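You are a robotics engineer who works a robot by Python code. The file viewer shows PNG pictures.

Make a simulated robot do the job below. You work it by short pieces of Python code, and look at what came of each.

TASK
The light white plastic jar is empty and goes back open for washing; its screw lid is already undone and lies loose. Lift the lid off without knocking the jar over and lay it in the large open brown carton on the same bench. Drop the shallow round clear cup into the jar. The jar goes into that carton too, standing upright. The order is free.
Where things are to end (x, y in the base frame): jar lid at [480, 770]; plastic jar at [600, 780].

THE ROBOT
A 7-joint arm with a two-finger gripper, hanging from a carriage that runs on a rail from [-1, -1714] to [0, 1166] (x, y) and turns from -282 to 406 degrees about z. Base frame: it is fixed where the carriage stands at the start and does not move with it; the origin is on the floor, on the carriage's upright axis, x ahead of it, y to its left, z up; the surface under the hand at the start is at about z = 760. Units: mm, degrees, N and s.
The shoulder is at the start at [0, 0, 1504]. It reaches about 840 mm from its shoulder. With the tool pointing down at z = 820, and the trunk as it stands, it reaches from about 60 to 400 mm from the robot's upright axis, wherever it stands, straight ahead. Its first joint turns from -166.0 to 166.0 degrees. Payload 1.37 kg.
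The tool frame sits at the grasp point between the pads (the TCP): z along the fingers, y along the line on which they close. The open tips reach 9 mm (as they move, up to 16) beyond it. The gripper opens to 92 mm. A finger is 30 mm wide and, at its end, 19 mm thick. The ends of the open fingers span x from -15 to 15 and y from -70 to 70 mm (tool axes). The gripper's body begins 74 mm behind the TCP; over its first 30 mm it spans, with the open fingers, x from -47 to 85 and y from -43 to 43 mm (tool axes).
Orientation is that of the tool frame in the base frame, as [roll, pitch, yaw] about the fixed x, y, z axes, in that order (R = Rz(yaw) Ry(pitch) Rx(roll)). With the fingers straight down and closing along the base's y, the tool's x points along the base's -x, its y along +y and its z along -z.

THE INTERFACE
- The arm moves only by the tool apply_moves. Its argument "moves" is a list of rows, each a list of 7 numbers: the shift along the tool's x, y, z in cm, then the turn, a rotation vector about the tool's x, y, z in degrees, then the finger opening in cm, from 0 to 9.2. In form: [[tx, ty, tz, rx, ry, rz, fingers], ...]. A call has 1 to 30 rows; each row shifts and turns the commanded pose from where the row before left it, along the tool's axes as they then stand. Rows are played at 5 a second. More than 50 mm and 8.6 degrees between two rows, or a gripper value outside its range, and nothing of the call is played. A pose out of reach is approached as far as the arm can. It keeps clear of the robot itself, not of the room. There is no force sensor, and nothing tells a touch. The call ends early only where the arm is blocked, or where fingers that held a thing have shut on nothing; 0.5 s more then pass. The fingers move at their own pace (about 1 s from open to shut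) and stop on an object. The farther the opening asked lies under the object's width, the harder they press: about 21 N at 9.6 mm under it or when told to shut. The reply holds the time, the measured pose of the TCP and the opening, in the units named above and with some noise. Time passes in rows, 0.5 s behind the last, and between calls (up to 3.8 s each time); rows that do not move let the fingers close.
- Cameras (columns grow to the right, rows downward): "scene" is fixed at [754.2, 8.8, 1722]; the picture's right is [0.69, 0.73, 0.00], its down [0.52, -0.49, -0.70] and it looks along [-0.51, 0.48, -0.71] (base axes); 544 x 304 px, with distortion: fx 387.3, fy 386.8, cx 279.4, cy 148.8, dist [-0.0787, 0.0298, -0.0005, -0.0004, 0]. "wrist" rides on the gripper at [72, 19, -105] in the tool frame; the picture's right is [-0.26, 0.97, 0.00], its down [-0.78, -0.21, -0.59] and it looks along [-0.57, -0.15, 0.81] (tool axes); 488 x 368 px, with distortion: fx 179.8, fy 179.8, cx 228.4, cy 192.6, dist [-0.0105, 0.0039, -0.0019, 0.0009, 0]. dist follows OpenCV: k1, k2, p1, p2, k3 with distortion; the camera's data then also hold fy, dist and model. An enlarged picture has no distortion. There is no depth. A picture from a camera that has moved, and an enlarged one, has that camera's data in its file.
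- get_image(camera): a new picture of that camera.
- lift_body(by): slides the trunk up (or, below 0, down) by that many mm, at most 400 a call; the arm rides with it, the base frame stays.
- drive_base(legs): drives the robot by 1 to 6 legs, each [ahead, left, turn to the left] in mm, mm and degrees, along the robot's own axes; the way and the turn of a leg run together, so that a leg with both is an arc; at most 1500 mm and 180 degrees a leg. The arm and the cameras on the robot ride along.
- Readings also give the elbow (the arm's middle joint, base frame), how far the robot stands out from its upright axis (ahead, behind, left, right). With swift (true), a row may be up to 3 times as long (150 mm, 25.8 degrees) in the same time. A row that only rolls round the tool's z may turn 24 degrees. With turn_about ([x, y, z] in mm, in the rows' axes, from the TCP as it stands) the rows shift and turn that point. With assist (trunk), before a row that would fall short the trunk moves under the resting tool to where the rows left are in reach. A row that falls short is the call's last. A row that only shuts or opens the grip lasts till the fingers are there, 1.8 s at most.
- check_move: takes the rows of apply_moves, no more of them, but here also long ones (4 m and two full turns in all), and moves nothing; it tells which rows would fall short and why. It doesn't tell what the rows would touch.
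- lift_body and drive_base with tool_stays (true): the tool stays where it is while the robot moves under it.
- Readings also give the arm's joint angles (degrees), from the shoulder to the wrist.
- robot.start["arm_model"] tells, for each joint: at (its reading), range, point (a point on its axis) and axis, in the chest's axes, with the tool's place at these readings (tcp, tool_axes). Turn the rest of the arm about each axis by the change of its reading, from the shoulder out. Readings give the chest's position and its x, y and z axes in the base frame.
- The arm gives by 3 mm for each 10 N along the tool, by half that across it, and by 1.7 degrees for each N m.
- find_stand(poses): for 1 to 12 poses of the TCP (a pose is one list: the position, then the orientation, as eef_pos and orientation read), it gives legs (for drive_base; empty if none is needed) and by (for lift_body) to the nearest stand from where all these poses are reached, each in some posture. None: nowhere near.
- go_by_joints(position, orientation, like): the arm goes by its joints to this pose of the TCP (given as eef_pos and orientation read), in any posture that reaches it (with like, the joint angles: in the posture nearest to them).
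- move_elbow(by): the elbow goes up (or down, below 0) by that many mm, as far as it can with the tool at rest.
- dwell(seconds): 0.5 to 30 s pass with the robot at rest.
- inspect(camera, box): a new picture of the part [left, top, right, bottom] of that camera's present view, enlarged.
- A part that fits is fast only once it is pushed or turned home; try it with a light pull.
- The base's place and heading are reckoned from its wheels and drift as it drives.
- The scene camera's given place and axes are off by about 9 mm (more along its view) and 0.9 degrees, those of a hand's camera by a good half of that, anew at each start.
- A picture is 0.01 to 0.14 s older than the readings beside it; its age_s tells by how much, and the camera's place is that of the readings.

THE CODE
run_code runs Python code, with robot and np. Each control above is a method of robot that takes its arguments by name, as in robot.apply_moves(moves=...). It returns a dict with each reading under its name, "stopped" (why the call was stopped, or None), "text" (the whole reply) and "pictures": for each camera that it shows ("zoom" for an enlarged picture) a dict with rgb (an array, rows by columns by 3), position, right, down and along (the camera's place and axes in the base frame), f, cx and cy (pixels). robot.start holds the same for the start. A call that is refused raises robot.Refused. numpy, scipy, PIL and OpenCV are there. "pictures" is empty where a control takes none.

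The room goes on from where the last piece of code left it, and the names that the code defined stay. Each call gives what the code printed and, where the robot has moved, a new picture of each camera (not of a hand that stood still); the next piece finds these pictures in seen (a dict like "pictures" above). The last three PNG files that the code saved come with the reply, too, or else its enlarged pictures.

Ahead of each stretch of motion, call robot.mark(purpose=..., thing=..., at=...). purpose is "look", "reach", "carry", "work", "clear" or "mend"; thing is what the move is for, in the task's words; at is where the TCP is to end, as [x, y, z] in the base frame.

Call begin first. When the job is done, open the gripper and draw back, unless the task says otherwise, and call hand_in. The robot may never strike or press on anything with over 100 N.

Request:
begin()

```text
The code runs in /workdir/runs/start0.
clock: 0.0
eef_pos: [-59.6, 495.6, 1148.2]
orientation: [179.8, -0.1, 179.9]
finger_gap: 91.6
joint angles: [-103.8, 50.6, -26.4, 91.1, -0.1, -115.2, 103.7]
elbow: [-52.1, 209.4, 1274.9]
trunk travel left (down, up): [-543.0, 117.0]
robot x, y, heading: [-0.5, -1.0, 0.1]
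stands out: [325.0, 161.0, 567.0, 94.0]
chest position: [-0.1, 0.8, 1503.1]
chest axes: [[1.0, 0.0, 0.0], [0.0, 1.0, 0.0], [0.0, 0.0, 1.0]]
at 0 s; pictures: scene, wrist
```

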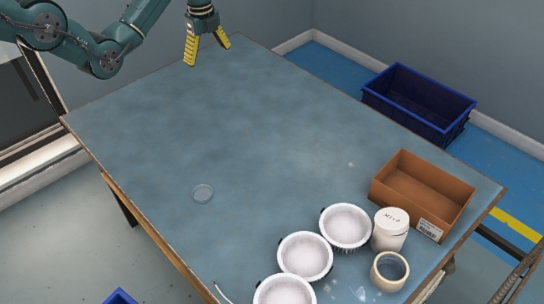

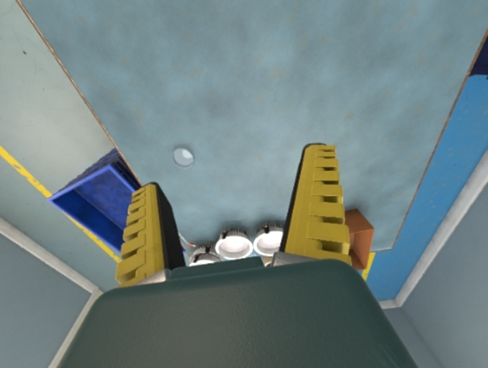

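```python
import json
print({k:v for k,v in robot.start.items() if k not in('pictures',)})
for k,p in robot.start['pictures'].items():
    print(k,{a:b for a,b in p.items() if a!='rgb'})
from PIL import Image
z1=robot.inspect(camera='scene',box=[350,135,490,255])
print(z1['text'])
z2=robot.inspect(camera='scene',box=[170,170,235,215])
z3=robot.inspect(camera='scene',box=[340,190,440,304])
for z in (z1,z2,z3):
    p=z['pictures']['zoom'];print(p['rgb'].shape,{a:b for a,b in p.items() if a!='rgb'})
```

```text
{'stopped': None, 'text': 'clock: 0.0\neef_pos: [-59.6, 495.6, 1148.2]\norientation: [179.8, -0.1, 179.9]\nfinger_gap: 91.6\njoint angles: [-103.8, 50.6, -26.4, 91.1, -0.1, -115.2, 103.7]\nelbow: [-52.1, 209.4, 1274.9]\ntrunk travel left (down, up): [-543.0, 117.0]\nrobot x, y, heading: [-0.5, -1.0, 0.1]\nstands out: [325.0, 161.0, 567.0, 94.0]\nchest position: [-0.1, 0.8, 1503.1]\nchest axes: [[1.0, 0.0, 0.0], [0.0, 1.0, 0.0], [0.0, 0.0, 1.0]]', 'clock': 0.0, 'eef_pos': [-59.6, 495.6, 1148.2], 'orientation': [179.8, -0.1, 179.9], 'finger_gap': 91.6, 'joint angles': [-103.8, 50.6, -26.4, 91.1, -0.1, -115.2, 103.7], 'elbow': [-52.1, 209.4, 1274.9], 'trunk travel left (down, up)': [-543.0, 117.0], 'robot x, y, heading': [-0.5, -1.0, 0.1], 'stands out': [325.0, 161.0, 567.0, 94.0], 'chest position': [-0.1, 0.8, 1503.1], 'chest axes': [[1.0, 0.0, 0.0], [0.0, 1.0, 0.0], [0.0, 0.0, 1.0]], 'arm_model': {'at': [-103.76, 50.63, -26.36, 91.1, -0.09, -115.16, 103.72], 'range': [[-164.0, 164.0], [-66.0, 124.0], [-26.0, 95.0], [2.0, 147.0], [-164.0, 164.0], [-115.0, 115.0], [-172.0, 172.0]], 'point': [[0.0, 0.0, 98.3], [0.0, 0.0, 0.0], [-28.7, 117.1, -98.9], [-51.5, 210.3, -226.5], [-75.1, 306.7, -218.3], [-59.0, 494.8, -133.3], [-59.0, 495.1, -203.3]], 'axis': [[0.0, 0.0, -1.0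], [0.9713, 0.2379, 0.0], [0.9713, 0.2379, 0.0], [0.9713, 0.2379, 0.0], [-0.2149, 0.8776, 0.4286], [0.9715, 0.2372, 0.0015], [0.0006, 0.004, -1.0]], 'slides': [False, False, False, False, False, False, False], 'tcp': [-58.9, 495.7, -356.3], 'tool_axes': [[-1.0, 0.0, -0.0006], [0.0, 1.0, 0.004], [0.0006, 0.004, -1.0]]}}
scene {'position': array([ 754.2,    8.8, 1722. ]), 'right': array([0.6865, 0.7271, 0.    ]), 'down': array([ 0.5189, -0.4899, -0.7006]), 'along': array([-0.5094,  0.4809, -0.7136]), 'f': 387.3, 'cx': 279.4, 'cy': 148.8, 'fy': 386.8, 'dist': array([-0.0787,  0.0298, -0.0005, -0.0004,  0.    ]), 'model': 'radial', 'age_s': 0.036}
wrist {'position': array([-130.8,  515.1, 1253.4]), 'right': array([0.262 , 0.9651, 0.0042]), 'down': array([ 0.7787, -0.2139,  0.5899]), 'along': array([ 0.5702, -0.1512, -0.8075]), 'f': 179.8, 'cx': 228.4, 'cy': 192.6, 'fy': 179.8, 'dist': array([-0.0105,  0.0039, -0.0019,  0.0009,  0.    ]), 'model': 'radial', 'age_s': 0.042}
2.49 times; it has an f, cx and cy of its own
(307, 544, 3) {'position': array([ 754.2,    8.8, 1722. ]), 'right': array([0.6865, 0.7271, 0.    ]), 'down': array([ 0.5189, -0.4899, -0.7006]), 'along': array([-0.5094,  0.4809, -0.7136]), 'f': 963.8, 'cx': -85.6, 'cy': 34.9, 'age_s': 0.036}
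(307, 544, 3) {'position': array([ 754.2,    8.8, 1722. ]), 'right': array([0.6865, 0.7271, 0.    ]), 'down': array([ 0.5189, -0.4899, -0.7006]), 'along': array([-0.5094,  0.4809, -0.7136]), 'f': 2608.4, 'cx': 793.2, 'cy': -143.0, 'age_s': 0.036}
(307, 544, 3) {'position': array([ 754.2,    8.8, 1722. ]), 'right': array([0.6865, 0.7271, 0.    ]), 'down': array([ 0.5189, -0.4899, -0.7006]), 'along': array([-0.5094,  0.4809, -0.7136]), 'f': 1008.1, 'cx': -21.7, 'cy': -107.9, 'age_s': 0.036}
at 0 s; pictures: 002_zoom.png, 003_zoom.png, 004_zoom.png
```

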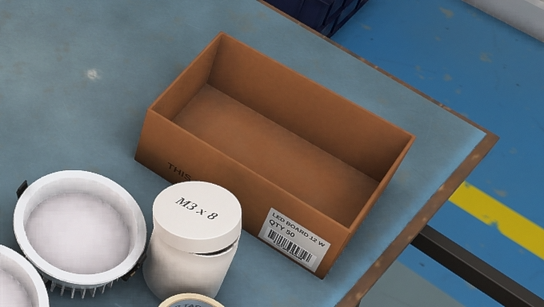

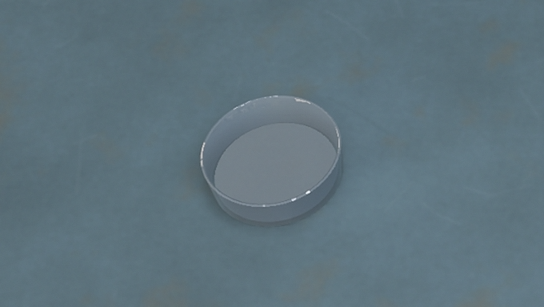

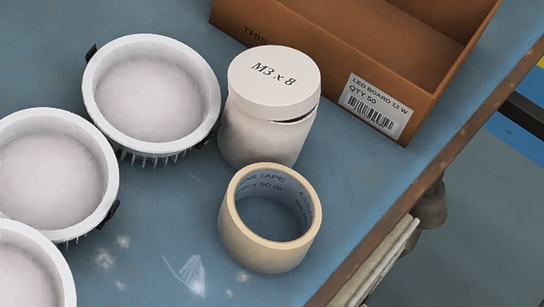

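```python
import cv2
from scipy.spatial.transform import Rotation as Rot
def ray(p,u,v):
    f=p['f'];fy=p.get('fy',f)
    if 'dist' in p:
        K=np.array([[f,0,p['cx']],[0,fy,p['cy']],[0,0,1]])
        x,y=cv2.undistortPoints(np.array([[[u,v]]],float),K,np.array(p['dist'],float))[0,0]
    else:
        x=(u-p['cx'])/f;y=(v-p['cy'])/fy
    d=np.array(p['right'])*x+np.array(p['down'])*y+np.array(p['along'])
    return np.array(p['position'],float),d/np.linalg.norm(d)
def onz(p,u,v,z):
    o,d=ray(p,u,v);return o+d*(z-o[2])/d[2]
def proj(p,P):
    P=np.atleast_2d(np.array(P,float))-np.array(p['position'])
    c=np.stack([P@p['right'],P@p['down'],P@p['along']],1)
    f=p['f'];fy=p.get('fy',f)
    K=np.array([[f,0,p['cx']],[0,fy,p['cy']],[0,0,1]])
    uv,_=cv2.projectPoints(c,np.zeros(3),np.zeros(3),K,np.array(p.get('dist',np.zeros(5)),float))
    return uv[:,0]
def save(p,name,s=2):
    im=p['rgb'] if isinstance(p,dict) else p
    im=np.array(im,np.uint8)
    Image.fromarray(cv2.resize(im,None,fx=s,fy=s,interpolation=cv2.INTER_CUBIC)).save(name)
def zoom(cam,box):
    return robot.inspect(camera=cam,box=box)['pictures']['zoom']
Zjar=zoom('scene',[360,202,424,258])
Zcup=zoom('scene',[170,170,235,215])
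Zbox=zoom('scene',[362,142,482,247])
Wz=zoom('wrist',[160,135,210,177])
save(Zjar,'a.png');save(Zbox,'b.png');save(Wz,'c.png')
```

```text
at 0 s; pictures: a.png, b.png, c.png
```

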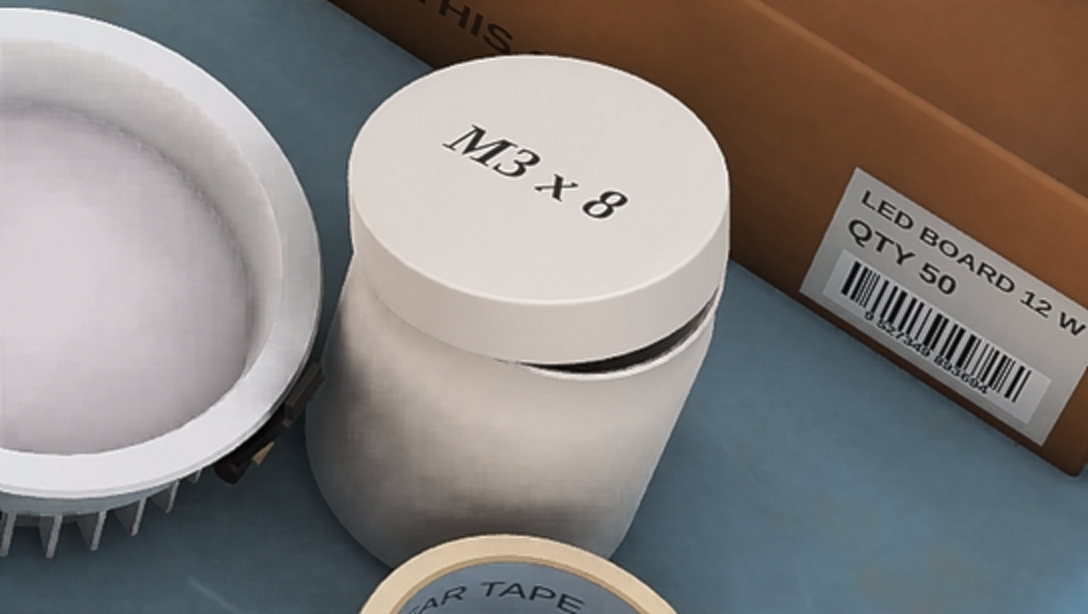

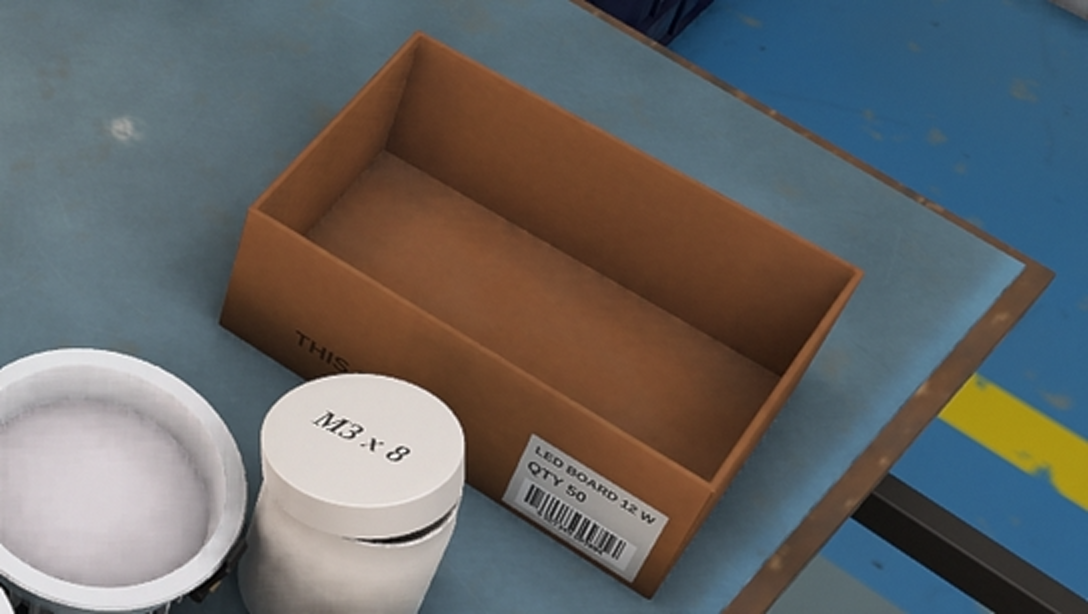

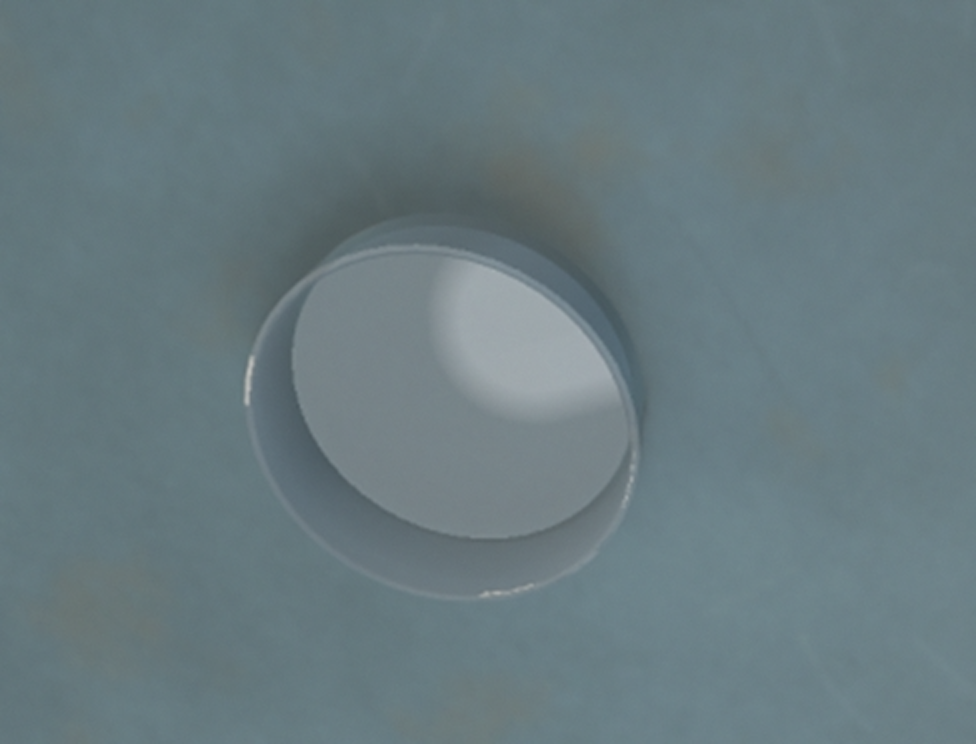

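```python
np.set_printoptions(precision=1,suppress=True,linewidth=150)
from scipy.optimize import least_squares
def circfit(P):
    P=np.array(P)[:,:2]
    A=np.c_[2*P,np.ones(len(P))];b=(P**2).sum(1)
    s=np.linalg.lstsq(A,b,rcond=None)[0];r=np.sqrt(s[2]+s[0]**2+s[1]**2)
    return s[:2],r,np.std(np.linalg.norm(P-s[:2],axis=1))
def tri(rays):
    A=np.zeros((3,3));b=np.zeros(3)
    for o,d in rays:
        M=np.eye(3)-np.outer(d,d);A+=M;b+=M@o
    X=np.linalg.solve(A,b)
    return X,[np.linalg.norm(np.cross(X-o,d)) for o,d in rays]
print('box bottom corners',onz(Zbox,220/2,323/2,760),onz(Zbox,650/2,598/2,760),onz(Zbox,386/2,151/2,763))
for z in (840,850,860,870):
    print(z,[onz(Zbox,u/2,v/2,z)[:2] for u,v in [(250,208),(714,490),(863,271),(419,31)]])
lidtop=[(349,172),(380,105),(440,69),(530,55),(620,71),(690,114),(729,190),(700,253),(630,292),(550,303),(470,291),(390,248)]
for z in (860,870,880,890,900):
    print('lid',z,circfit([onz(Zjar,u/2,v/2,z) for u,v in lidtop]))
cuprimS=[(201,160),(210,131),(235,108),(275,96),(310,101),(334,122),(340,146),(331,173),(307,193),(264,206),(230,199),(208,181)]
cuprimW=[(246,385),(260,325),(315,270),(410,245),(500,263),(580,320),(628,395),(636,460),(600,548),(530,588),(470,598),(380,580),(300,524),(260,458)]
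for z in (770,775,780,785):
    print('cup',z,circfit([onz(Zcup,u,v,z) for u,v in cuprimS]),circfit([onz(Wz,u/2,v/2,z) for u,v in cuprimW]))
jb=[(307,440),(320,490),(350,535),(385,565)]
print([onz(Zjar,u/2,v/2,762) for u,v in jb], onz(Zjar,612/2,555/2,762))
S0=robot.start['pictures']['scene'];W0=robot.start['pictures']['wrist']
print('table corners',[onz(S0,u,v,760) for u,v in [(60,118),(238,33),(507,188)]])
```

```text
box bottom corners [412.3 708.  760. ] [660.  726.5 760. ] [402.9 875.5 763. ]
840 [array([405.5, 721. ]), array([658.7, 739.5]), array([644.6, 913.5]), array([391.5, 895.1])]
850 [array([409.5, 713. ]), array([659.8, 731.3]), array([645.8, 903.3]), array([395.6, 885. ])]
860 [array([413.4, 704.9]), array([660.9, 723. ]), array([647., 893.]), array([399.8, 875. ])]
870 [array([417.4, 696.8]), array([662. , 714.7]), array([648.3, 882.7]), array([403.9, 864.9])]
lid 860 (array([534.5, 629.9]), np.float64(41.709362960857256), np.float64(3.798013714006219))
lid 870 (array([537.1, 622.7]), np.float64(41.225495641116126), np.float64(3.753953230085004))
lid 880 (array([539.6, 615.5]), np.float64(40.74162832139179), np.float64(3.7098927461638067))
lid 890 (array([542.2, 608.3]), np.float64(40.25776100166025), np.float64(3.6658322622426027))
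lid 900 (array([544.7, 601.1]), np.float64(39.77389368191979), np.float64(3.621771778321419))
cup 770 (array([ 46.9, 345.7]), np.float64(31.86572074030964), np.float64(0.2061521782585961)) (array([ 57.6, 326.3]), np.float64(31.869795409069983), np.float64(0.22418460222726608))
cup 775 (array([ 50.6, 343.9]), np.float64(31.69835876162993), np.float64(0.20506944622987097)) (array([ 55.6, 328.3]), np.float64(31.540153338227313), np.float64(0.22186577100852686))
cup 780 (array([ 54.3, 342.2]), np.float64(31.5309967829532), np.float64(0.20398671420116699)) (array([ 53.7, 330.2]), np.float64(31.210511267384167), np.float64(0.21954693978979378))
cup 785 (array([ 58.1, 340.4]), np.float64(31.363634804276245), np.float64(0.20290398217246775)) (array([ 51.7, 332.2]), np.float64(30.880869196541706), np.float64(0.21722810857106503))
[array([516.3, 587.1, 762. ]), array([527.6, 577.7, 762. ]), array([540.8, 572.9, 762. ]), array([552.2, 572.4, 762. ])] [590.5 617.2 762. ]
table corners [array([-636.9,  154.3,  760. ]), array([-662.5, 1062.8,  760. ]), array([ 704. , 1071.1,  760. ])]
at 0 s; pictures: none, as the robot has not moved
```

```python
def circle3(c,n,r,N=180):
    n=np.array(n,float);n/=np.linalg.norm(n)
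    a=np.cross(n,[0,1,0]);a/=np.linalg.norm(a);b=np.cross(n,a)
    t=np.linspace(0,2*np.pi,N,endpoint=False)
    return np.array(c)+r*(np.outer(np.cos(t),a)+np.outer(np.sin(t),b))
def circ_res(p,pts,c,n,r):
    n=np.array(n,float);n/=np.linalg.norm(n);out=[]
    for u,v in pts:
        o,d=ray(p,u,v);X=o+d*((c-o)@n)/(d@n);out.append(np.linalg.norm(X-c)-r)
    return np.array(out)
lt=[(u/2,v/2) for u,v in lidtop]
for z in (870,880,890):
  s=least_squares(lambda x:circ_res(Zjar,lt,np.array([x[0],x[1],z]),[x[2],x[3],1],x[4]),[540,610,0,0,40])
  print(z,s.x[[0,1,4]],np.degrees(np.arctan(s.x[2:4])),np.std(s.fun))
print(robot.find_stand(poses=[[540,615,880,180,0,180],[480,770,790,180,0,180],[600,780,850,180,0,180]]))
print(robot.find_stand(poses=[[54,330,775,180,0,180]]))
Wj=zoom('wrist',[230,200,380,290]);save(Wj,'a.png')
Zg=zoom('scene',[165,0,250,75]);save(Zg,'b.png')
save(S0,'c.png')
```

```text
870 [536.6 622.5  44.6] [-16.3   3.6] 0.16058829243728093
880 [539.2 615.3  44.1] [-16.3   3.6] 0.15870345332414143
890 [541.7 608.1  43.5] [-16.3   3.6] 0.15681861421101273
{'stopped': None, 'text': 'legs: None\nby: None', 'legs': None, 'by': None, 'pictures': {}}
{'stopped': None, 'text': 'legs: []\nby: -200.0', 'legs': [], 'by': -200.0, 'pictures': {}}
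at 0 s; pictures: scene, wrist, a.png, b.png, c.png
```

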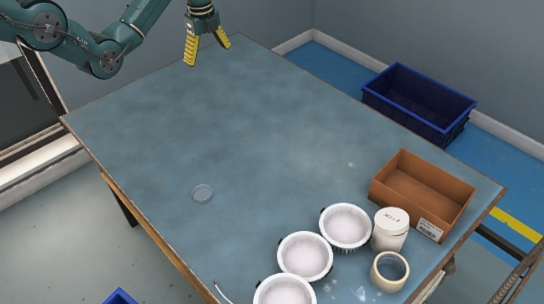

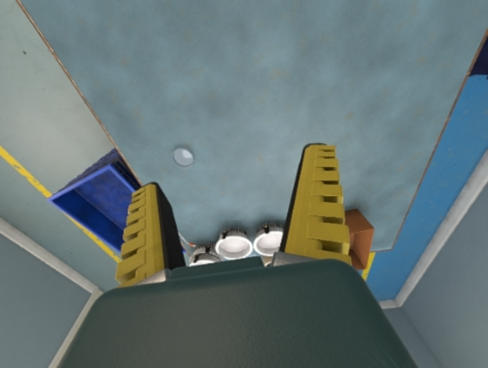

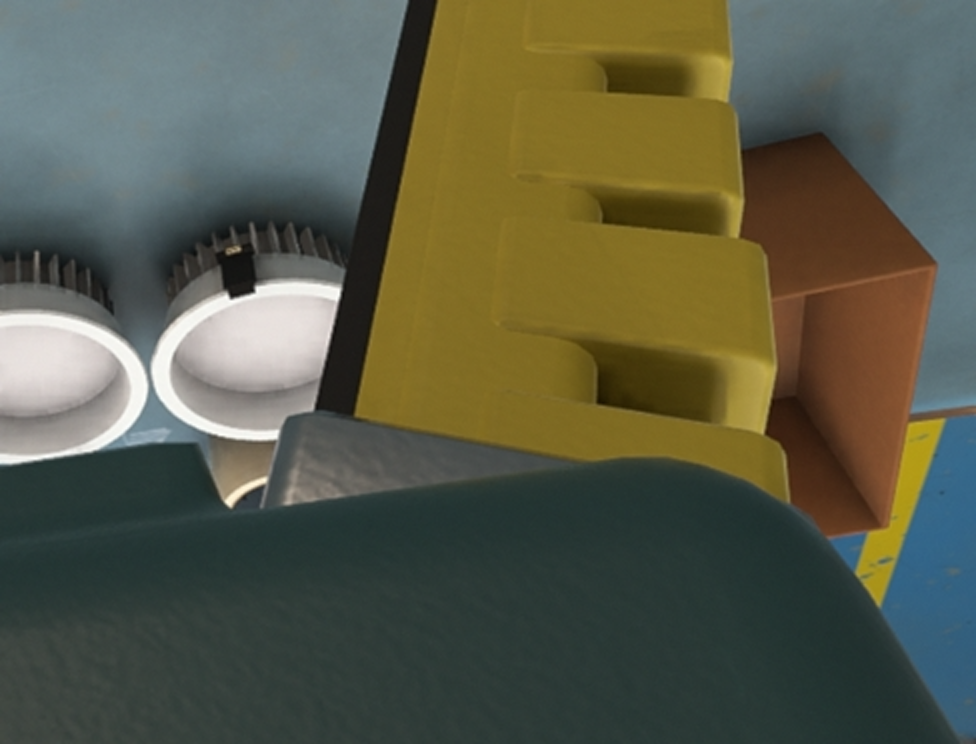

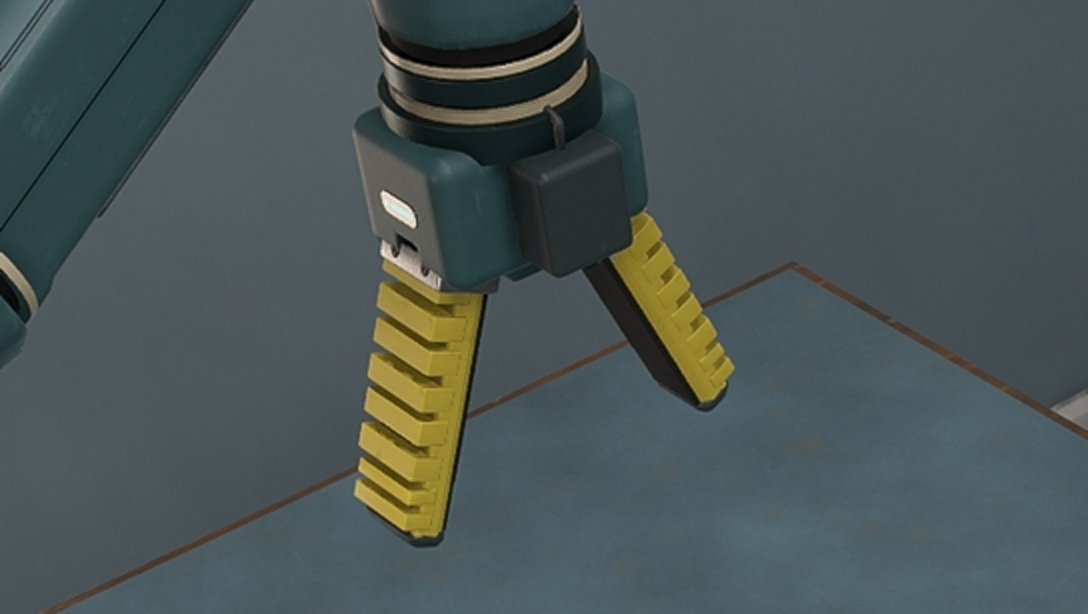

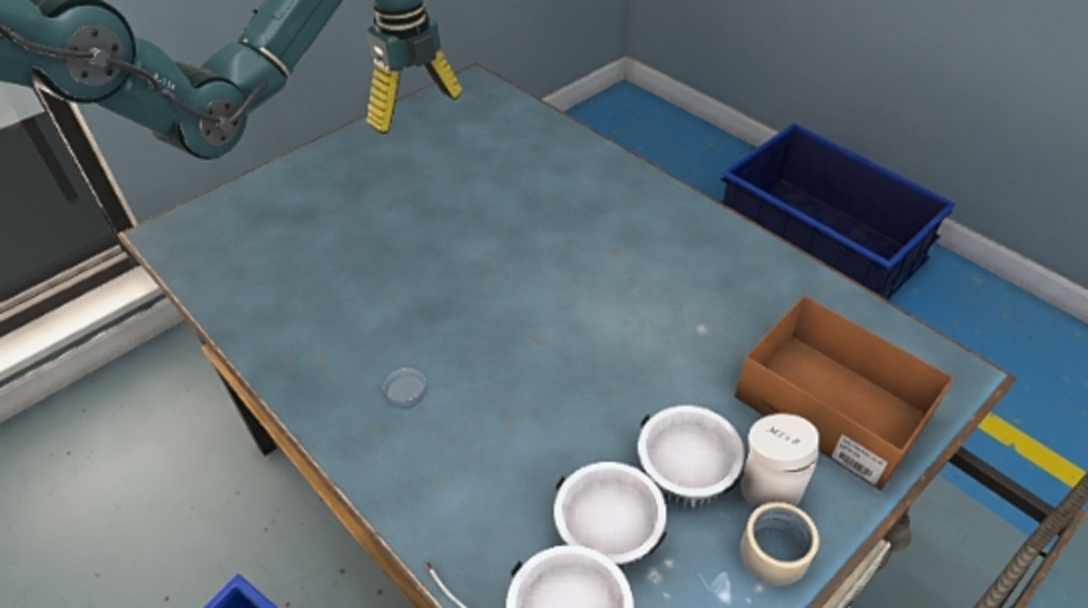

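```python
F1=zoom('wrist',[240,135,400,275]);F2=zoom('wrist',[80,172,230,292]);F3=zoom('wrist',[285,135,355,190])
save(F1,'a.png');save(F2,'b.png');save(F3,'c.png')
```

```text
at 0 s; pictures: a.png, b.png, c.png
```

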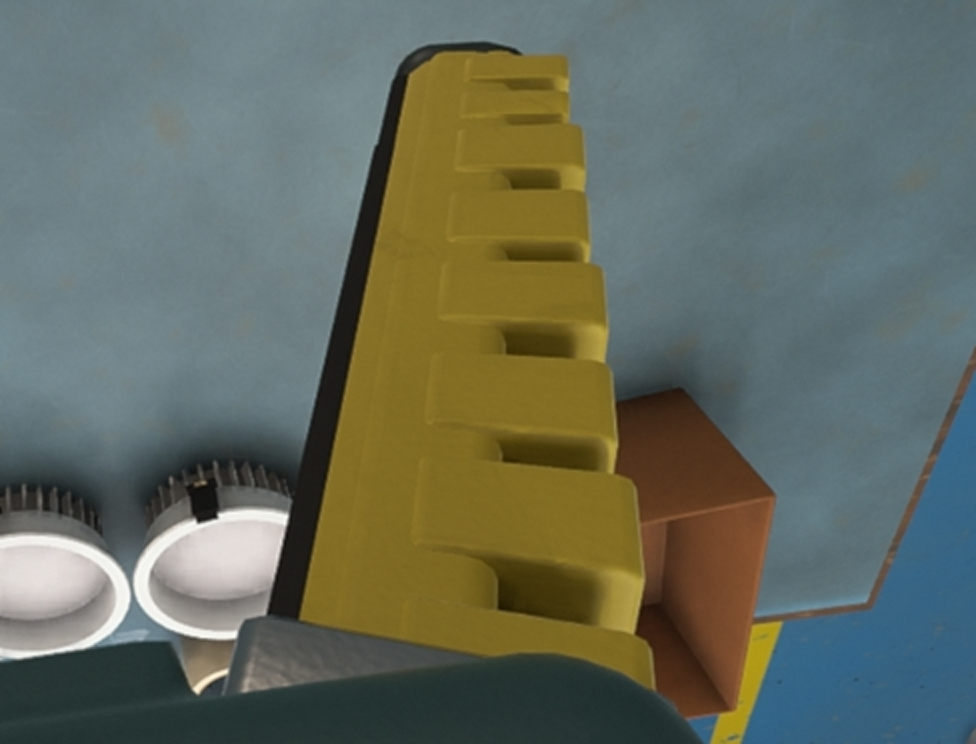

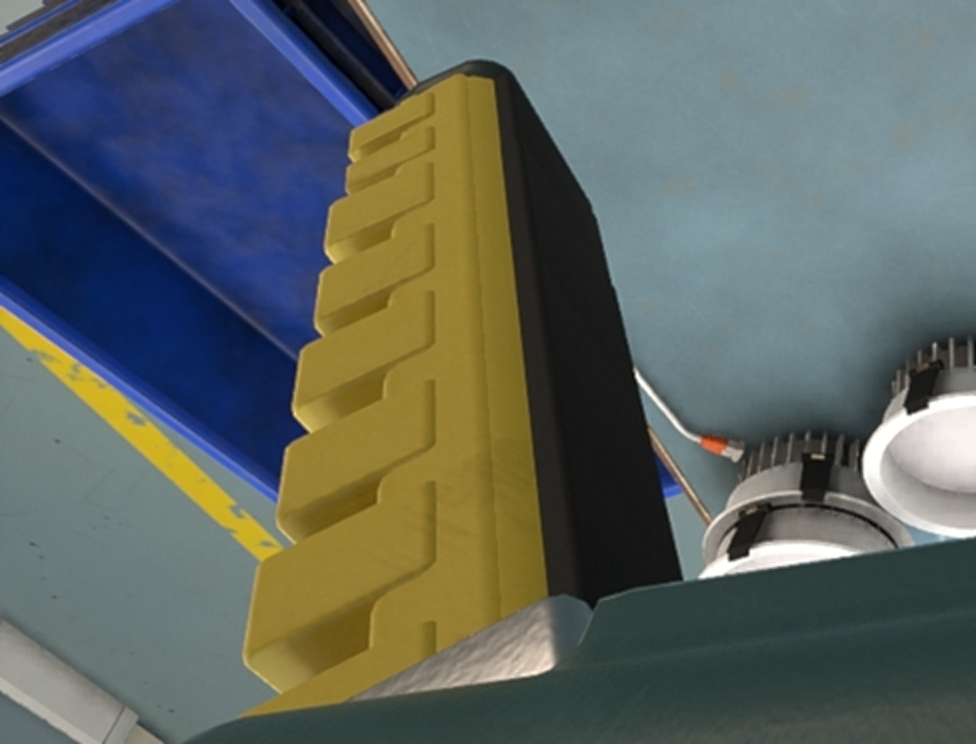

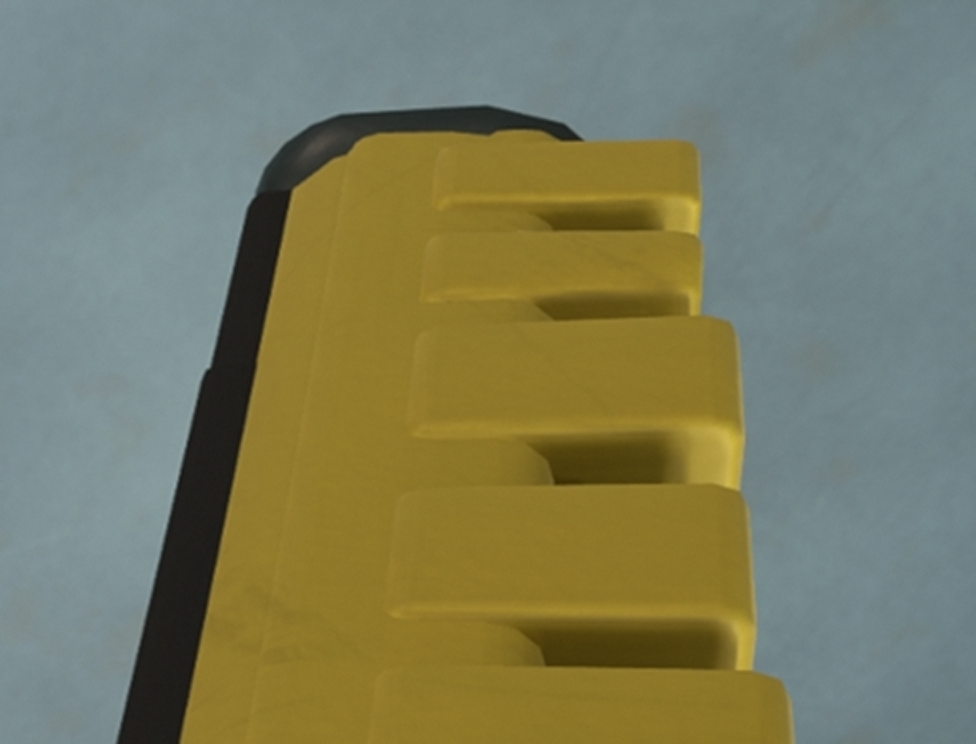

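```python
def Rm(o): return Rot.from_euler('xyz',o,degrees=True).as_matrix()
R0=Rm(robot.start['orientation']);P0=np.array(robot.start['eef_pos'])
def tool_on_x(p,u,v,x,P=P0,R=R0):
    o,d=ray(p,u,v);o=R.T@(o-P);d=R.T@d
    return o+d*(x-o[0])/d[0]
print('right: yellow/black edge',[tool_on_x(F1,u/2,v/2,14) for u,v in [(410,75),(360,320),(300,618)]])
print('right: pad edge',[tool_on_x(F1,u/2,v/2,13) for u,v in [(395,78),(335,330),(270,615)]])
print('right: tip',[tool_on_x(F1,u/2,v/2,13) for u,v in [(420,47),(490,41),(568,57)]])
print('left: yellow/black edge',[tool_on_x(F2,u/2,v/2,14) for u,v in [(495,82),(520,340),(548,596)]])
print('left: pad near edge',[tool_on_x(F2,u/2,v/2,13) for u,v in [(515,80),(545,340),(583,596)]])
print('left: pad far edge',[tool_on_x(F2,u/2,v/2,-13) for u,v in [(595,210),(635,370),(681,578)]])
print('left: tip',[tool_on_x(F2,u/2,v/2,13) for u,v in [(490,61),(465,61),(420,82),(350,130)]])
print('scene: right finger pad edge',[tool_on_x(Zg,u/2,v/2,-14) for u,v in [(610,260),(695,400)]],[tool_on_x(Zg,u/2,v/2,-14) for u,v in [(487,297),(446,535)]])
AM=robot.start['arm_model']
q0=np.array(AM['at']);QR=np.array(AM['range']);PT=np.array(AM['point']);AX=np.array(AM['axis'])
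def fk(q,full=False):
    R=np.eye(3);t=np.zeros(3);pts=[]
    for i in range(7):
        pts.append(R@PT[i]+t)
        Ri=Rot.from_rotvec(AX[i]/np.linalg.norm(AX[i])*np.radians(q[i]-q0[i])).as_matrix()
        t=t+R@(PT[i]-Ri@PT[i]);R=R@Ri
    P=R@np.array(AM['tcp'])+t;Rt=R@np.array(AM['tool_axes']).T
    return (P,Rt,np.array(pts)) if full else (P,Rt)
print(fk(np.zeros(7),True))
print(np.linalg.norm(np.diff(PT,axis=0),axis=1))
for ps in ([[540,615,880,180,0,180]],[[480,770,790,180,0,180]],[[600,780,850,180,0,180]],[[560,780,850,180,0,180]],[[560,780,980,180,0,180]]):
    print(ps,robot.find_stand(poses=ps)['text'])
```

```text
right: yellow/black edge [array([14. , 56. ,  4.7]), array([ 14. ,  37.2, -38.1]), array([ 14. ,  24.9, -66.5])]
right: pad edge [array([13. , 54.9,  6.8]), array([ 13. ,  35.2, -37.6]), array([ 13. ,  23.1, -65.3])]
right: tip [array([13. , 60.2, 13.5]), array([13. , 67.7, 10.5]), array([13. , 72.9,  1.8])]
left: yellow/black edge [array([ 14. , -51.1,   4.6]), array([ 14. , -32.3, -41.2]), array([ 14. , -22. , -65.7])]
left: pad near edge [array([ 13. , -49.4,   5.8]), array([ 13. , -30.6, -40.7]), array([ 13. , -20.1, -65.4])]
left: pad far edge [array([-13. , -53.1,  12.1]), array([-13. , -39.3, -20. ]), array([-13. , -28. , -47.6])]
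left: tip [array([ 13. , -55.2,  12.3]), array([ 13. , -59.3,  14. ]), array([ 13. , -64.6,  11.2]), array([ 13. , -70.7,   3.2])]
scene: right finger pad edge [array([-14. ,  34.3, -64.2]), array([-14. ,  61.7,  -0.3])] [array([-14. , -14.2, -69.4]), array([-14. , -44.7,   7. ])]
(array([   0.1,  -60.4, -825.9]), array([[-1., -0.,  0.],
       [-0.,  1., -0.],
       [-0., -0., -1.]]), array([[   0. ,    0. ,   98.3],
       [   0. ,    0. ,    0. ],
       [   0. ,    0. , -155.9],
       [  35. ,   -0. , -311.7],
       [  -0.1,   -0. , -404.9],
       [  -0. ,  -60.4, -602.9],
       [   0. ,  -60.4, -672.9]]))
[ 98.3 155.9 159.6  99.6 207.   70. ]
[[540, 615, 880, 180, 0, 180]] legs: [[0.2, 524.6, 0.0]]
by: -400.0
[[480, 770, 790, 180, 0, 180]] legs: [[0.2, 674.6, 0.0]]
by: -400.0
[[600, 780, 850, 180, 0, 180]] legs: None
by: None
[[560, 780, 850, 180, 0, 180]] legs: [[0.3, 749.6, 0.0]]
by: -400.0
[[560, 780, 980, 180, 0, 180]] legs: [[0.3, 749.6, 0.0]]
by: -300.0
at 0 s; pictures: scene, wrist
```

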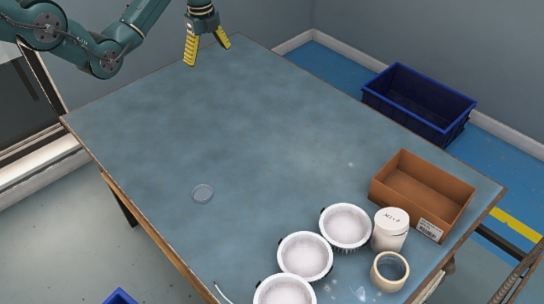

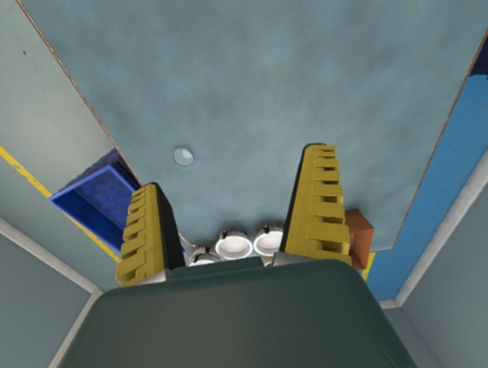

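```python
def Rz(a): return Rot.from_euler('z',a,degrees=True).as_matrix()
def Rtool(yaw,zdir=(0,0,-1)):
    z=np.array(zdir,float);z/=np.linalg.norm(z)
    R=Rm([180,0,yaw]);ax=np.cross([0,0,-1],z);s=np.linalg.norm(ax)
    return R if s<1e-9 else Rot.from_rotvec(ax/s*np.arcsin(s)).as_matrix()@R
def lean(yaw,a): return Rtool(yaw,[np.sin(np.radians(a))*np.cos(np.radians(yaw)),np.sin(np.radians(a))*np.sin(np.radians(yaw)),-np.cos(np.radians(a))])
def ik(P,R,chest,head,qi):
    Rc=Rz(head);Pl=Rc.T@(np.array(P)-chest);Rl=Rc.T@R
    def f(q):
        p,r=fk(q);return np.r_[p-Pl,300*Rot.from_matrix(r@Rl.T).as_rotvec(),0.003*(q-qi)]
    s=least_squares(f,np.clip(qi,QR[:,0]+.1,QR[:,1]-.1),bounds=(QR[:,0],QR[:,1]))
    pts=fk(s.x,True)[2]@Rc.T+chest
    return s.x,round(np.linalg.norm(s.fun[:6]),1),pts[3],pts[4]
nl=np.array([-0.292,0.063,1]);nl/=np.linalg.norm(nl)
for cz in (1323,1303):
  q=q0.copy();print(cz)
  for nm,P,R in [('prelid',[530,604,930],Rtool(30,-nl)),('lid',[548,600,877],Rtool(30,-nl)),('up',[540,600,915],Rtool(30,-nl)),('over',[480,770,900],Rtool(30)),('lidplace',[480,770,778],Rtool(30)),('mid',[300,560,920],Rtool(30)),('precup',[54,330,850],Rtool(30)),('cup',[54,330,778],Rtool(30)),('drop',[555,600,900],Rtool(30)),('jar',[555,600,865],lean(25,14)),('jarup',[555,600,990],lean(25,14)),('jarover',[600,780,990],lean(25,14)),('jarplace',[600,780,868],lean(25,14))]:
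    r=ik(P,R,np.array([0,750,cz]),-113,q);q=r[0];print(nm,*r)
Wa=zoom('wrist',[170,205,300,280]);Wb=zoom('wrist',[335,200,415,275]);Wc=zoom('wrist',[100,0,400,200])
Zd=zoom('scene',[200,190,400,304])
save(Wa,'a.png');save(Wb,'b.png');save(Zd,'c.png')
```

```text
1323
prelid [-104.3   45.5  -26.    89.9   -1.   -92.9  141.1] 0.0 [ 194.1  720.3 1078.7] [ 292.5  705.3 1076.6]
lid [-104.2   48.2  -26.    74.9   -1.   -80.6  141.2] 0.0 [ 205.1  718.1 1088.1] [ 300.8  703.2 1064.9]
up [-104.    46.2  -24.2   83.5   -0.9  -88.9  140.9] 0.0 [ 200.8  718.3 1083.7] [ 298.8  702.8 1074.8]
over [-122.6   42.9  -24.9   88.9    0.  -107.   159.6] 0.0 [ 185.2  781.3 1071.6] [ 283.2  797.9 1065.2]
lidplace [-122.6   44.7  -26.    63.3    0.   -82.   159.6] 0.0 [ 190.3  782.2 1076. ] [ 276.5  796.8 1028.3]
mid [ -90.4  -12.9   41.9   86.     0.  -115.   127.4] 0.0 [  65.7  722.7 1051.7] [ 157.4  684.6 1059.3]
precup [-38.5   3.8  30.1  66.    0.  -99.9  75.5] 0.0 [  33.8  628.4 1057.6] [  59.9  534.2 1039. ]
cup [-38.5   8.   22.   57.    0.  -87.   75.5] 0.0 [  34.8  624.6 1051.3] [  59.2  536.7 1011.3]
drop [-103.9   61.1   -2.5   23.7    0.   -82.4  140.9] 0.0 [ 284.1  704.5 1196.4] [ 370.7  690.6 1149.2]
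jar [-100.6   41.3    5.2   43.8    8.6  -79.2  141.8] 0.0 [ 234.4  698.3 1124. ] [ 325.5  678.2 1089.4]
jarup [-100.6   38.    17.5   55.9    8.6 -100.2  144.9] 0.0 [ 238.5  697.4 1140.8] [ 335.8  675.9 1142.3]
jarover [-120.    43.8   13.9   49.8    4.3  -94.1  162.8] 0.0 [ 256.2  781.5 1156.6] [ 354.9  793.7 1151.1]
jarplace [-120.    49.9    0.2   34.9    4.5  -71.7  161.1] 0.0 [ 259.2  781.9 1149.4] [ 348.3  792.9 1106.3]
1303
prelid [-104.3   46.5  -26.    92.3   -1.   -96.2  141.1] 0.0 [ 198.3  719.7 1062.1] [ 296.7  704.6 1065.9]
lid [-104.2   48.4  -26.    78.5   -1.   -84.3  141.1] 0.0 [ 205.9  718.  1068.9] [ 302.9  702.9 1052.1]
up [-104.    46.9  -24.2   86.2   -0.9  -92.3  140.9] 0.0 [ 204.   717.8 1066.5] [ 302.3  702.2 1063.5]
over [-122.6   43.7  -24.8   91.5    0.  -110.4  159.6] 0.0 [ 188.7  781.9 1054.3] [ 286.9  798.5 1053.9]
lidplace [-122.6   43.5  -26.    69.3    0.   -86.9  159.6] 0.0 [ 185.1  781.3 1052. ] [ 274.9  796.5 1011.8]
mid [ -90.4  -18.8   55.6   78.2    0.  -115.   127.4] 0.0 [  65.7  722.7 1051.7] [ 157.4  684.6 1059.3]
precup [ -38.5   -1.    42.4   59.3    0.  -100.7   75.5] 0.0 [  33.8  628.2 1053.3] [  60.1  533.7 1036.1]
cup [-38.5   2.8  33.9  51.9   0.  -88.6  75.5] 0.0 [  34.5  625.8 1043.3] [  59.2  536.9 1005.9]
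drop [-103.9   55.4    7.4   23.9    0.   -86.8  140.9] 0.0 [ 279.4  705.3 1174.5] [ 369.3  690.9 1134.2]
jar [-100.6   36.8   15.6   40.3    8.6  -81.7  142.1] 0.0 [ 232.8  698.6 1111.1] [ 325.4  678.2 1080.6]
jarup [-100.6   35.4   27.9   48.9    8.6 -100.9  145. ] 0.0 [ 239.4  697.2 1137.1] [ 336.6  675.7 1139.8]
jarover [-120.    41.4   23.6   43.5    4.3  -95.1  162.9] 0.0 [ 257.1  781.6 1151.8] [ 355.9  793.8 1148. ]
jarplace [-120.    44.9   10.    33.6    4.4  -75.2  161.4] 0.0 [ 255.8  781.5 1131.7] [ 347.4  792.7 1094.2]
at 0 s; pictures: a.png, b.png, c.png
```

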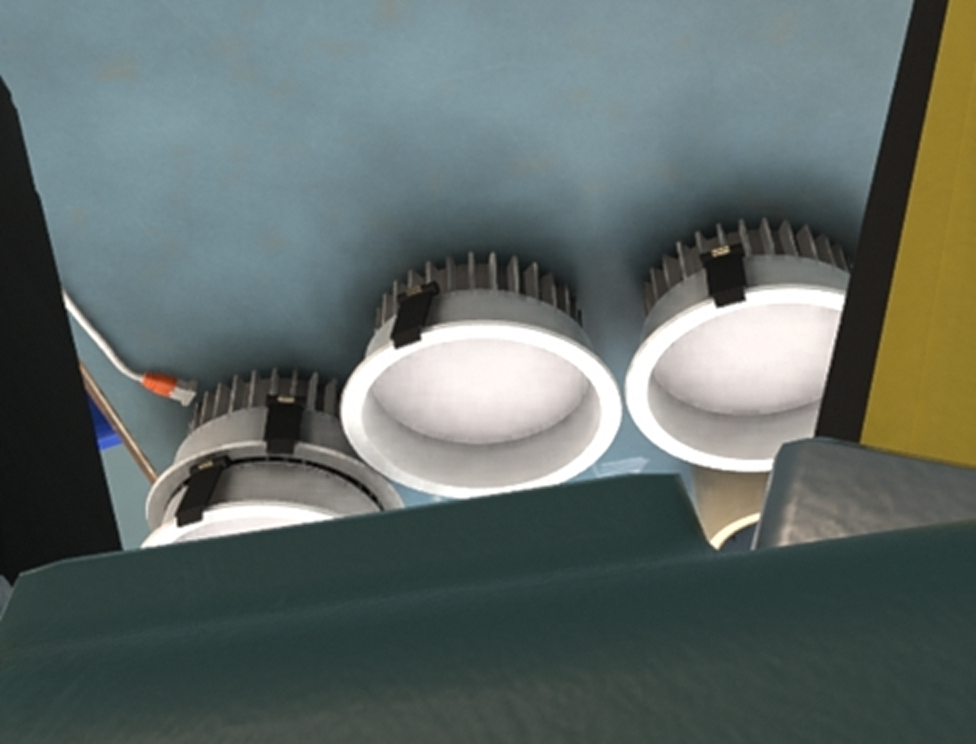

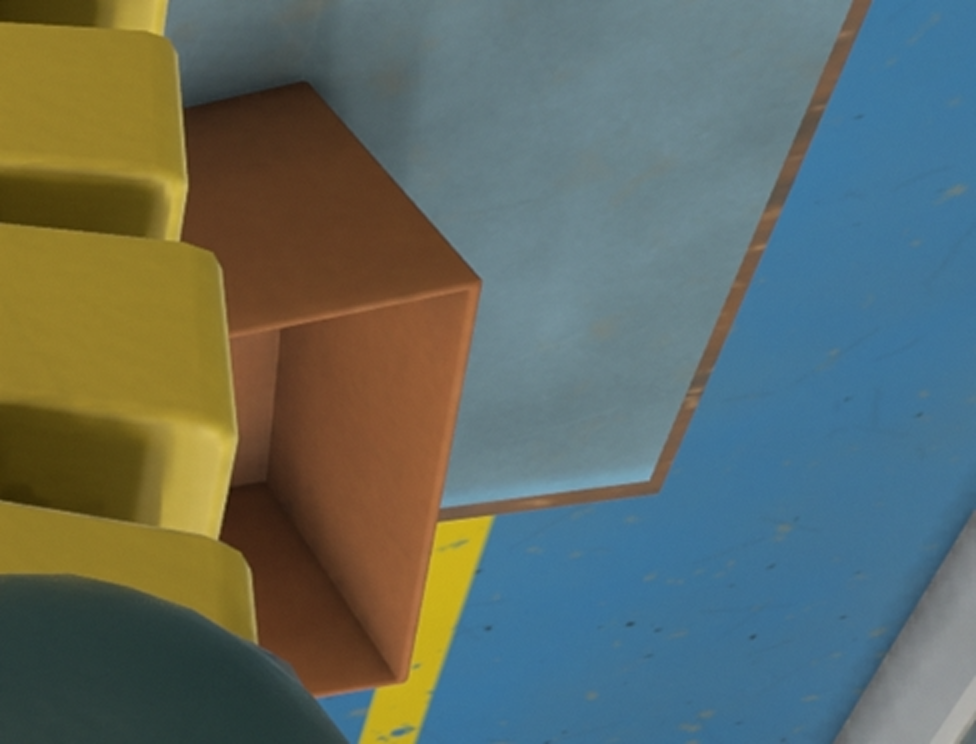

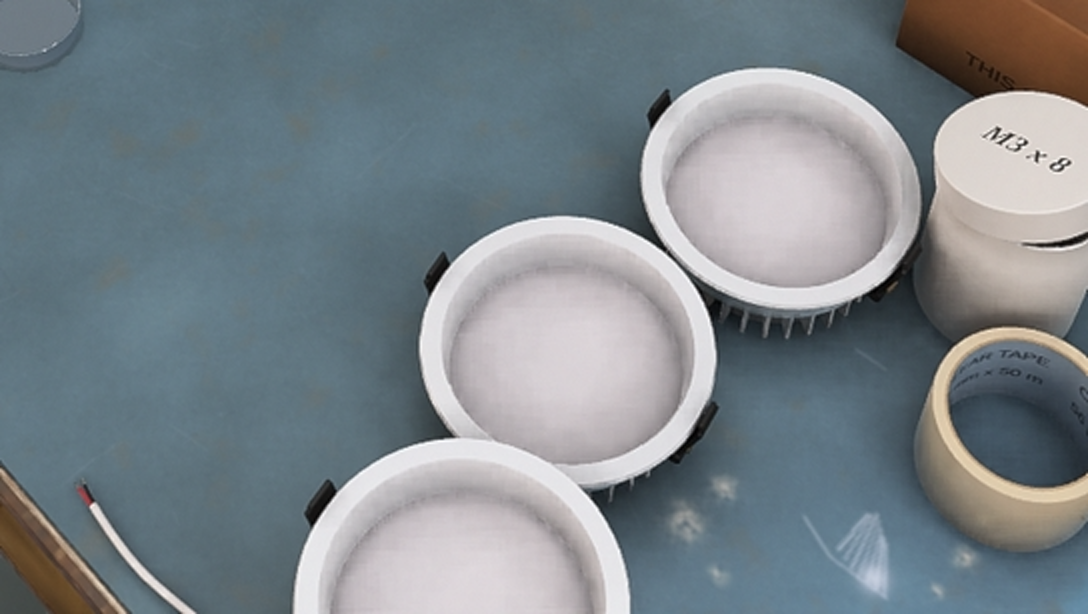

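```python
N=3;TH=-113;D=750;legs=[]
for k in range(N):
    th=TH/N;h=0.1+th*k+th/2;sc=np.sin(np.radians(th/2))/np.radians(th/2)
    v=Rz(-h)@np.array([0,D/N,0])/sc
    legs.append([round(v[0],1),round(v[1],1),round(th,2)])
print(legs)
robot.mark(purpose='reach',thing='jar lid',at=[548,600,878])
r=robot.drive_base(legs=legs);print(r['text'],r['stopped'])
```

```text
[[np.float64(-81.8), np.float64(241.1), -37.67], [np.float64(-212.0), np.float64(140.9), -37.67], [np.float64(-253.9), np.float64(-18.1), -37.67]]
clock: 5.8
eef_pos: [479.9, 609.1, 1148.3]
orientation: [179.9, 0.0, 66.9]
finger_gap: 91.6
joint angles: [-103.7, 50.6, -26.4, 91.1, -0.1, -115.2, 103.7]
elbow: [212.8, 714.9, 1276.8]
trunk travel left (down, up): [-543.0, 117.0]
robot x, y, heading: [-1.9, 751.2, -113.0]
stands out: [325.0, 160.0, 567.0, 94.0]
chest position: [1.6, 748.4, 1504.1]
chest axes: [[-0.3905, -0.9206, 0.0], [0.9206, -0.3905, 0.0], [0.0, 0.0, 1.0]] None
at 6 s; pictures: scene, wrist
```

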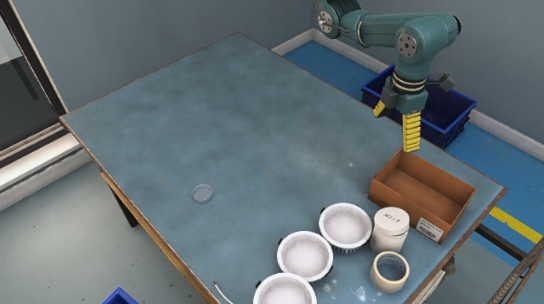

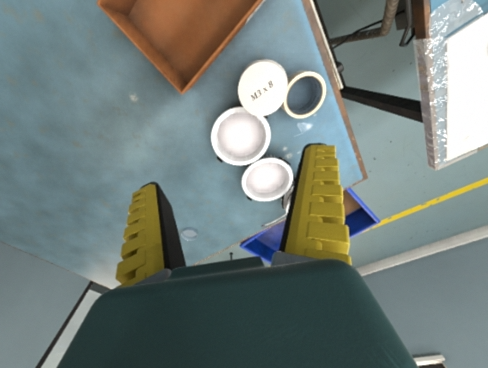

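```python
r1=r;W1=seen['wrist']
W1j=zoom('wrist',[215,52,315,127]);W1b=zoom('wrist',[90,0,280,110]);W1c=zoom('wrist',[165,216,215,254]);W1d=zoom('wrist',[195,100,325,208])
Zg1=zoom('scene',[360,60,480,160])
save(W1j,'a.png');save(W1b,'b.png');save(Zg1,'c.png')
```

```text
at 6 s; pictures: a.png, b.png, c.png
```

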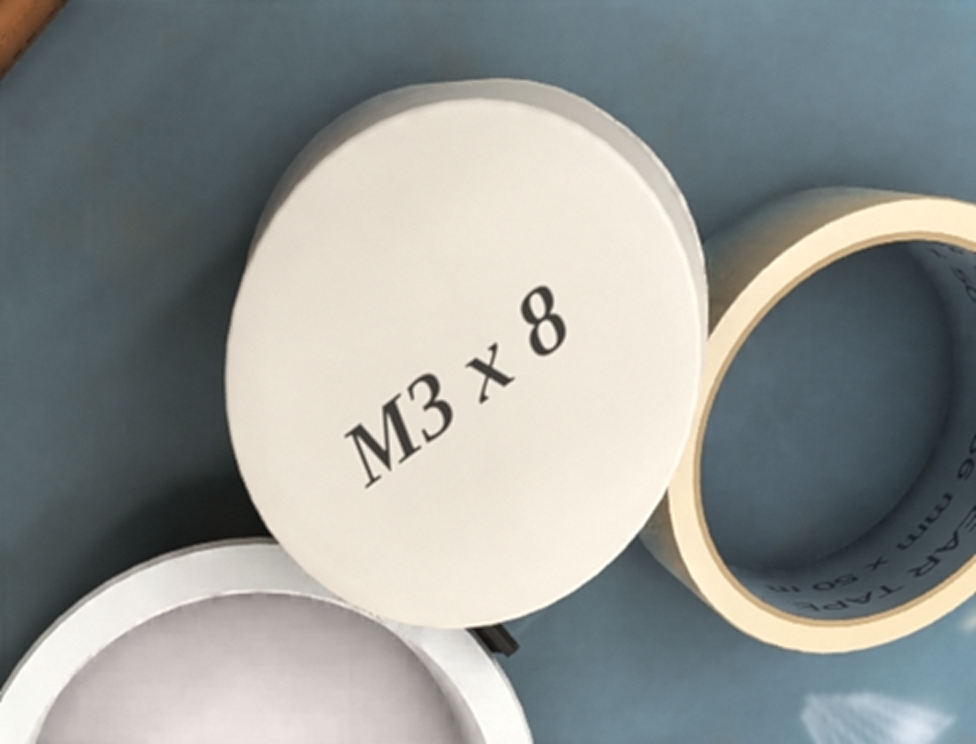

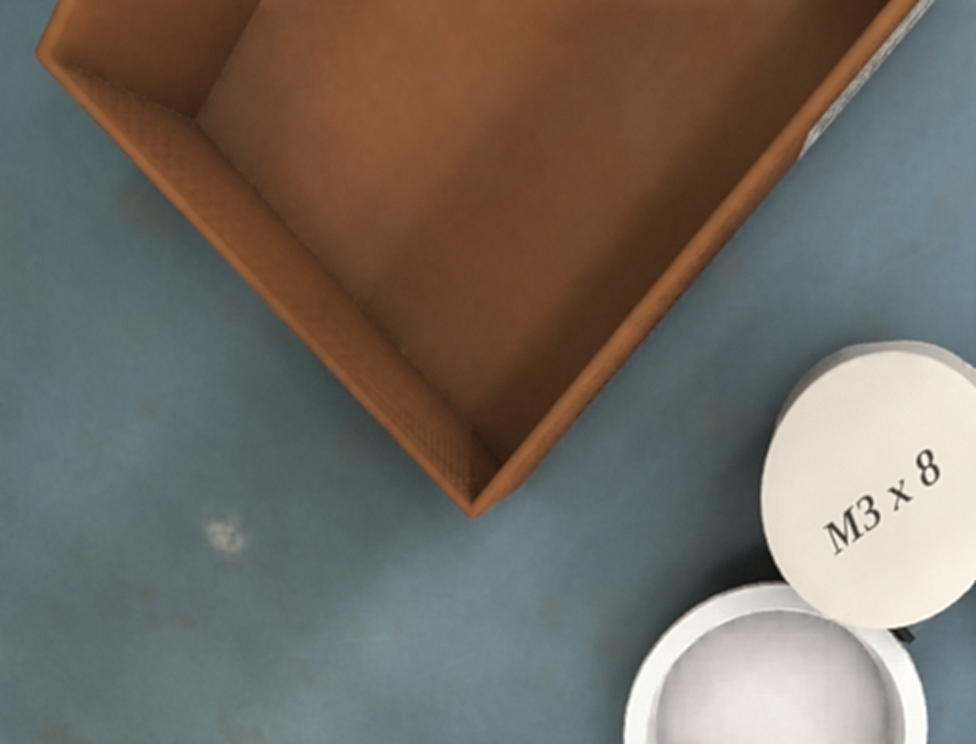

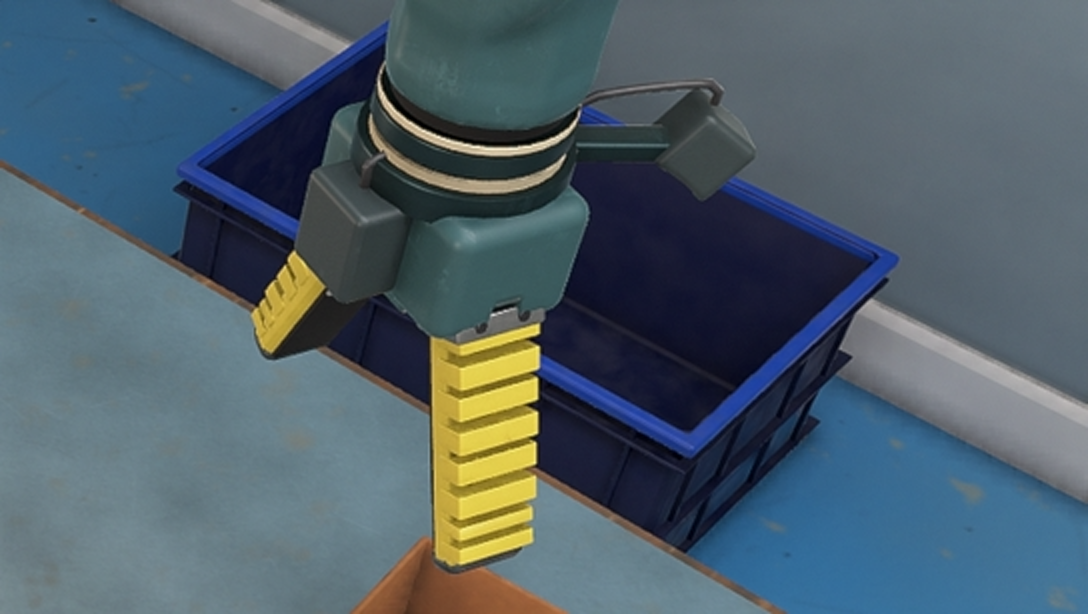

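```python
save(W1c,'a.png');save(W1d,'b.png');save(Wc,'c.png')
```

```text
at 6 s; pictures: a.png, b.png, c.png
```

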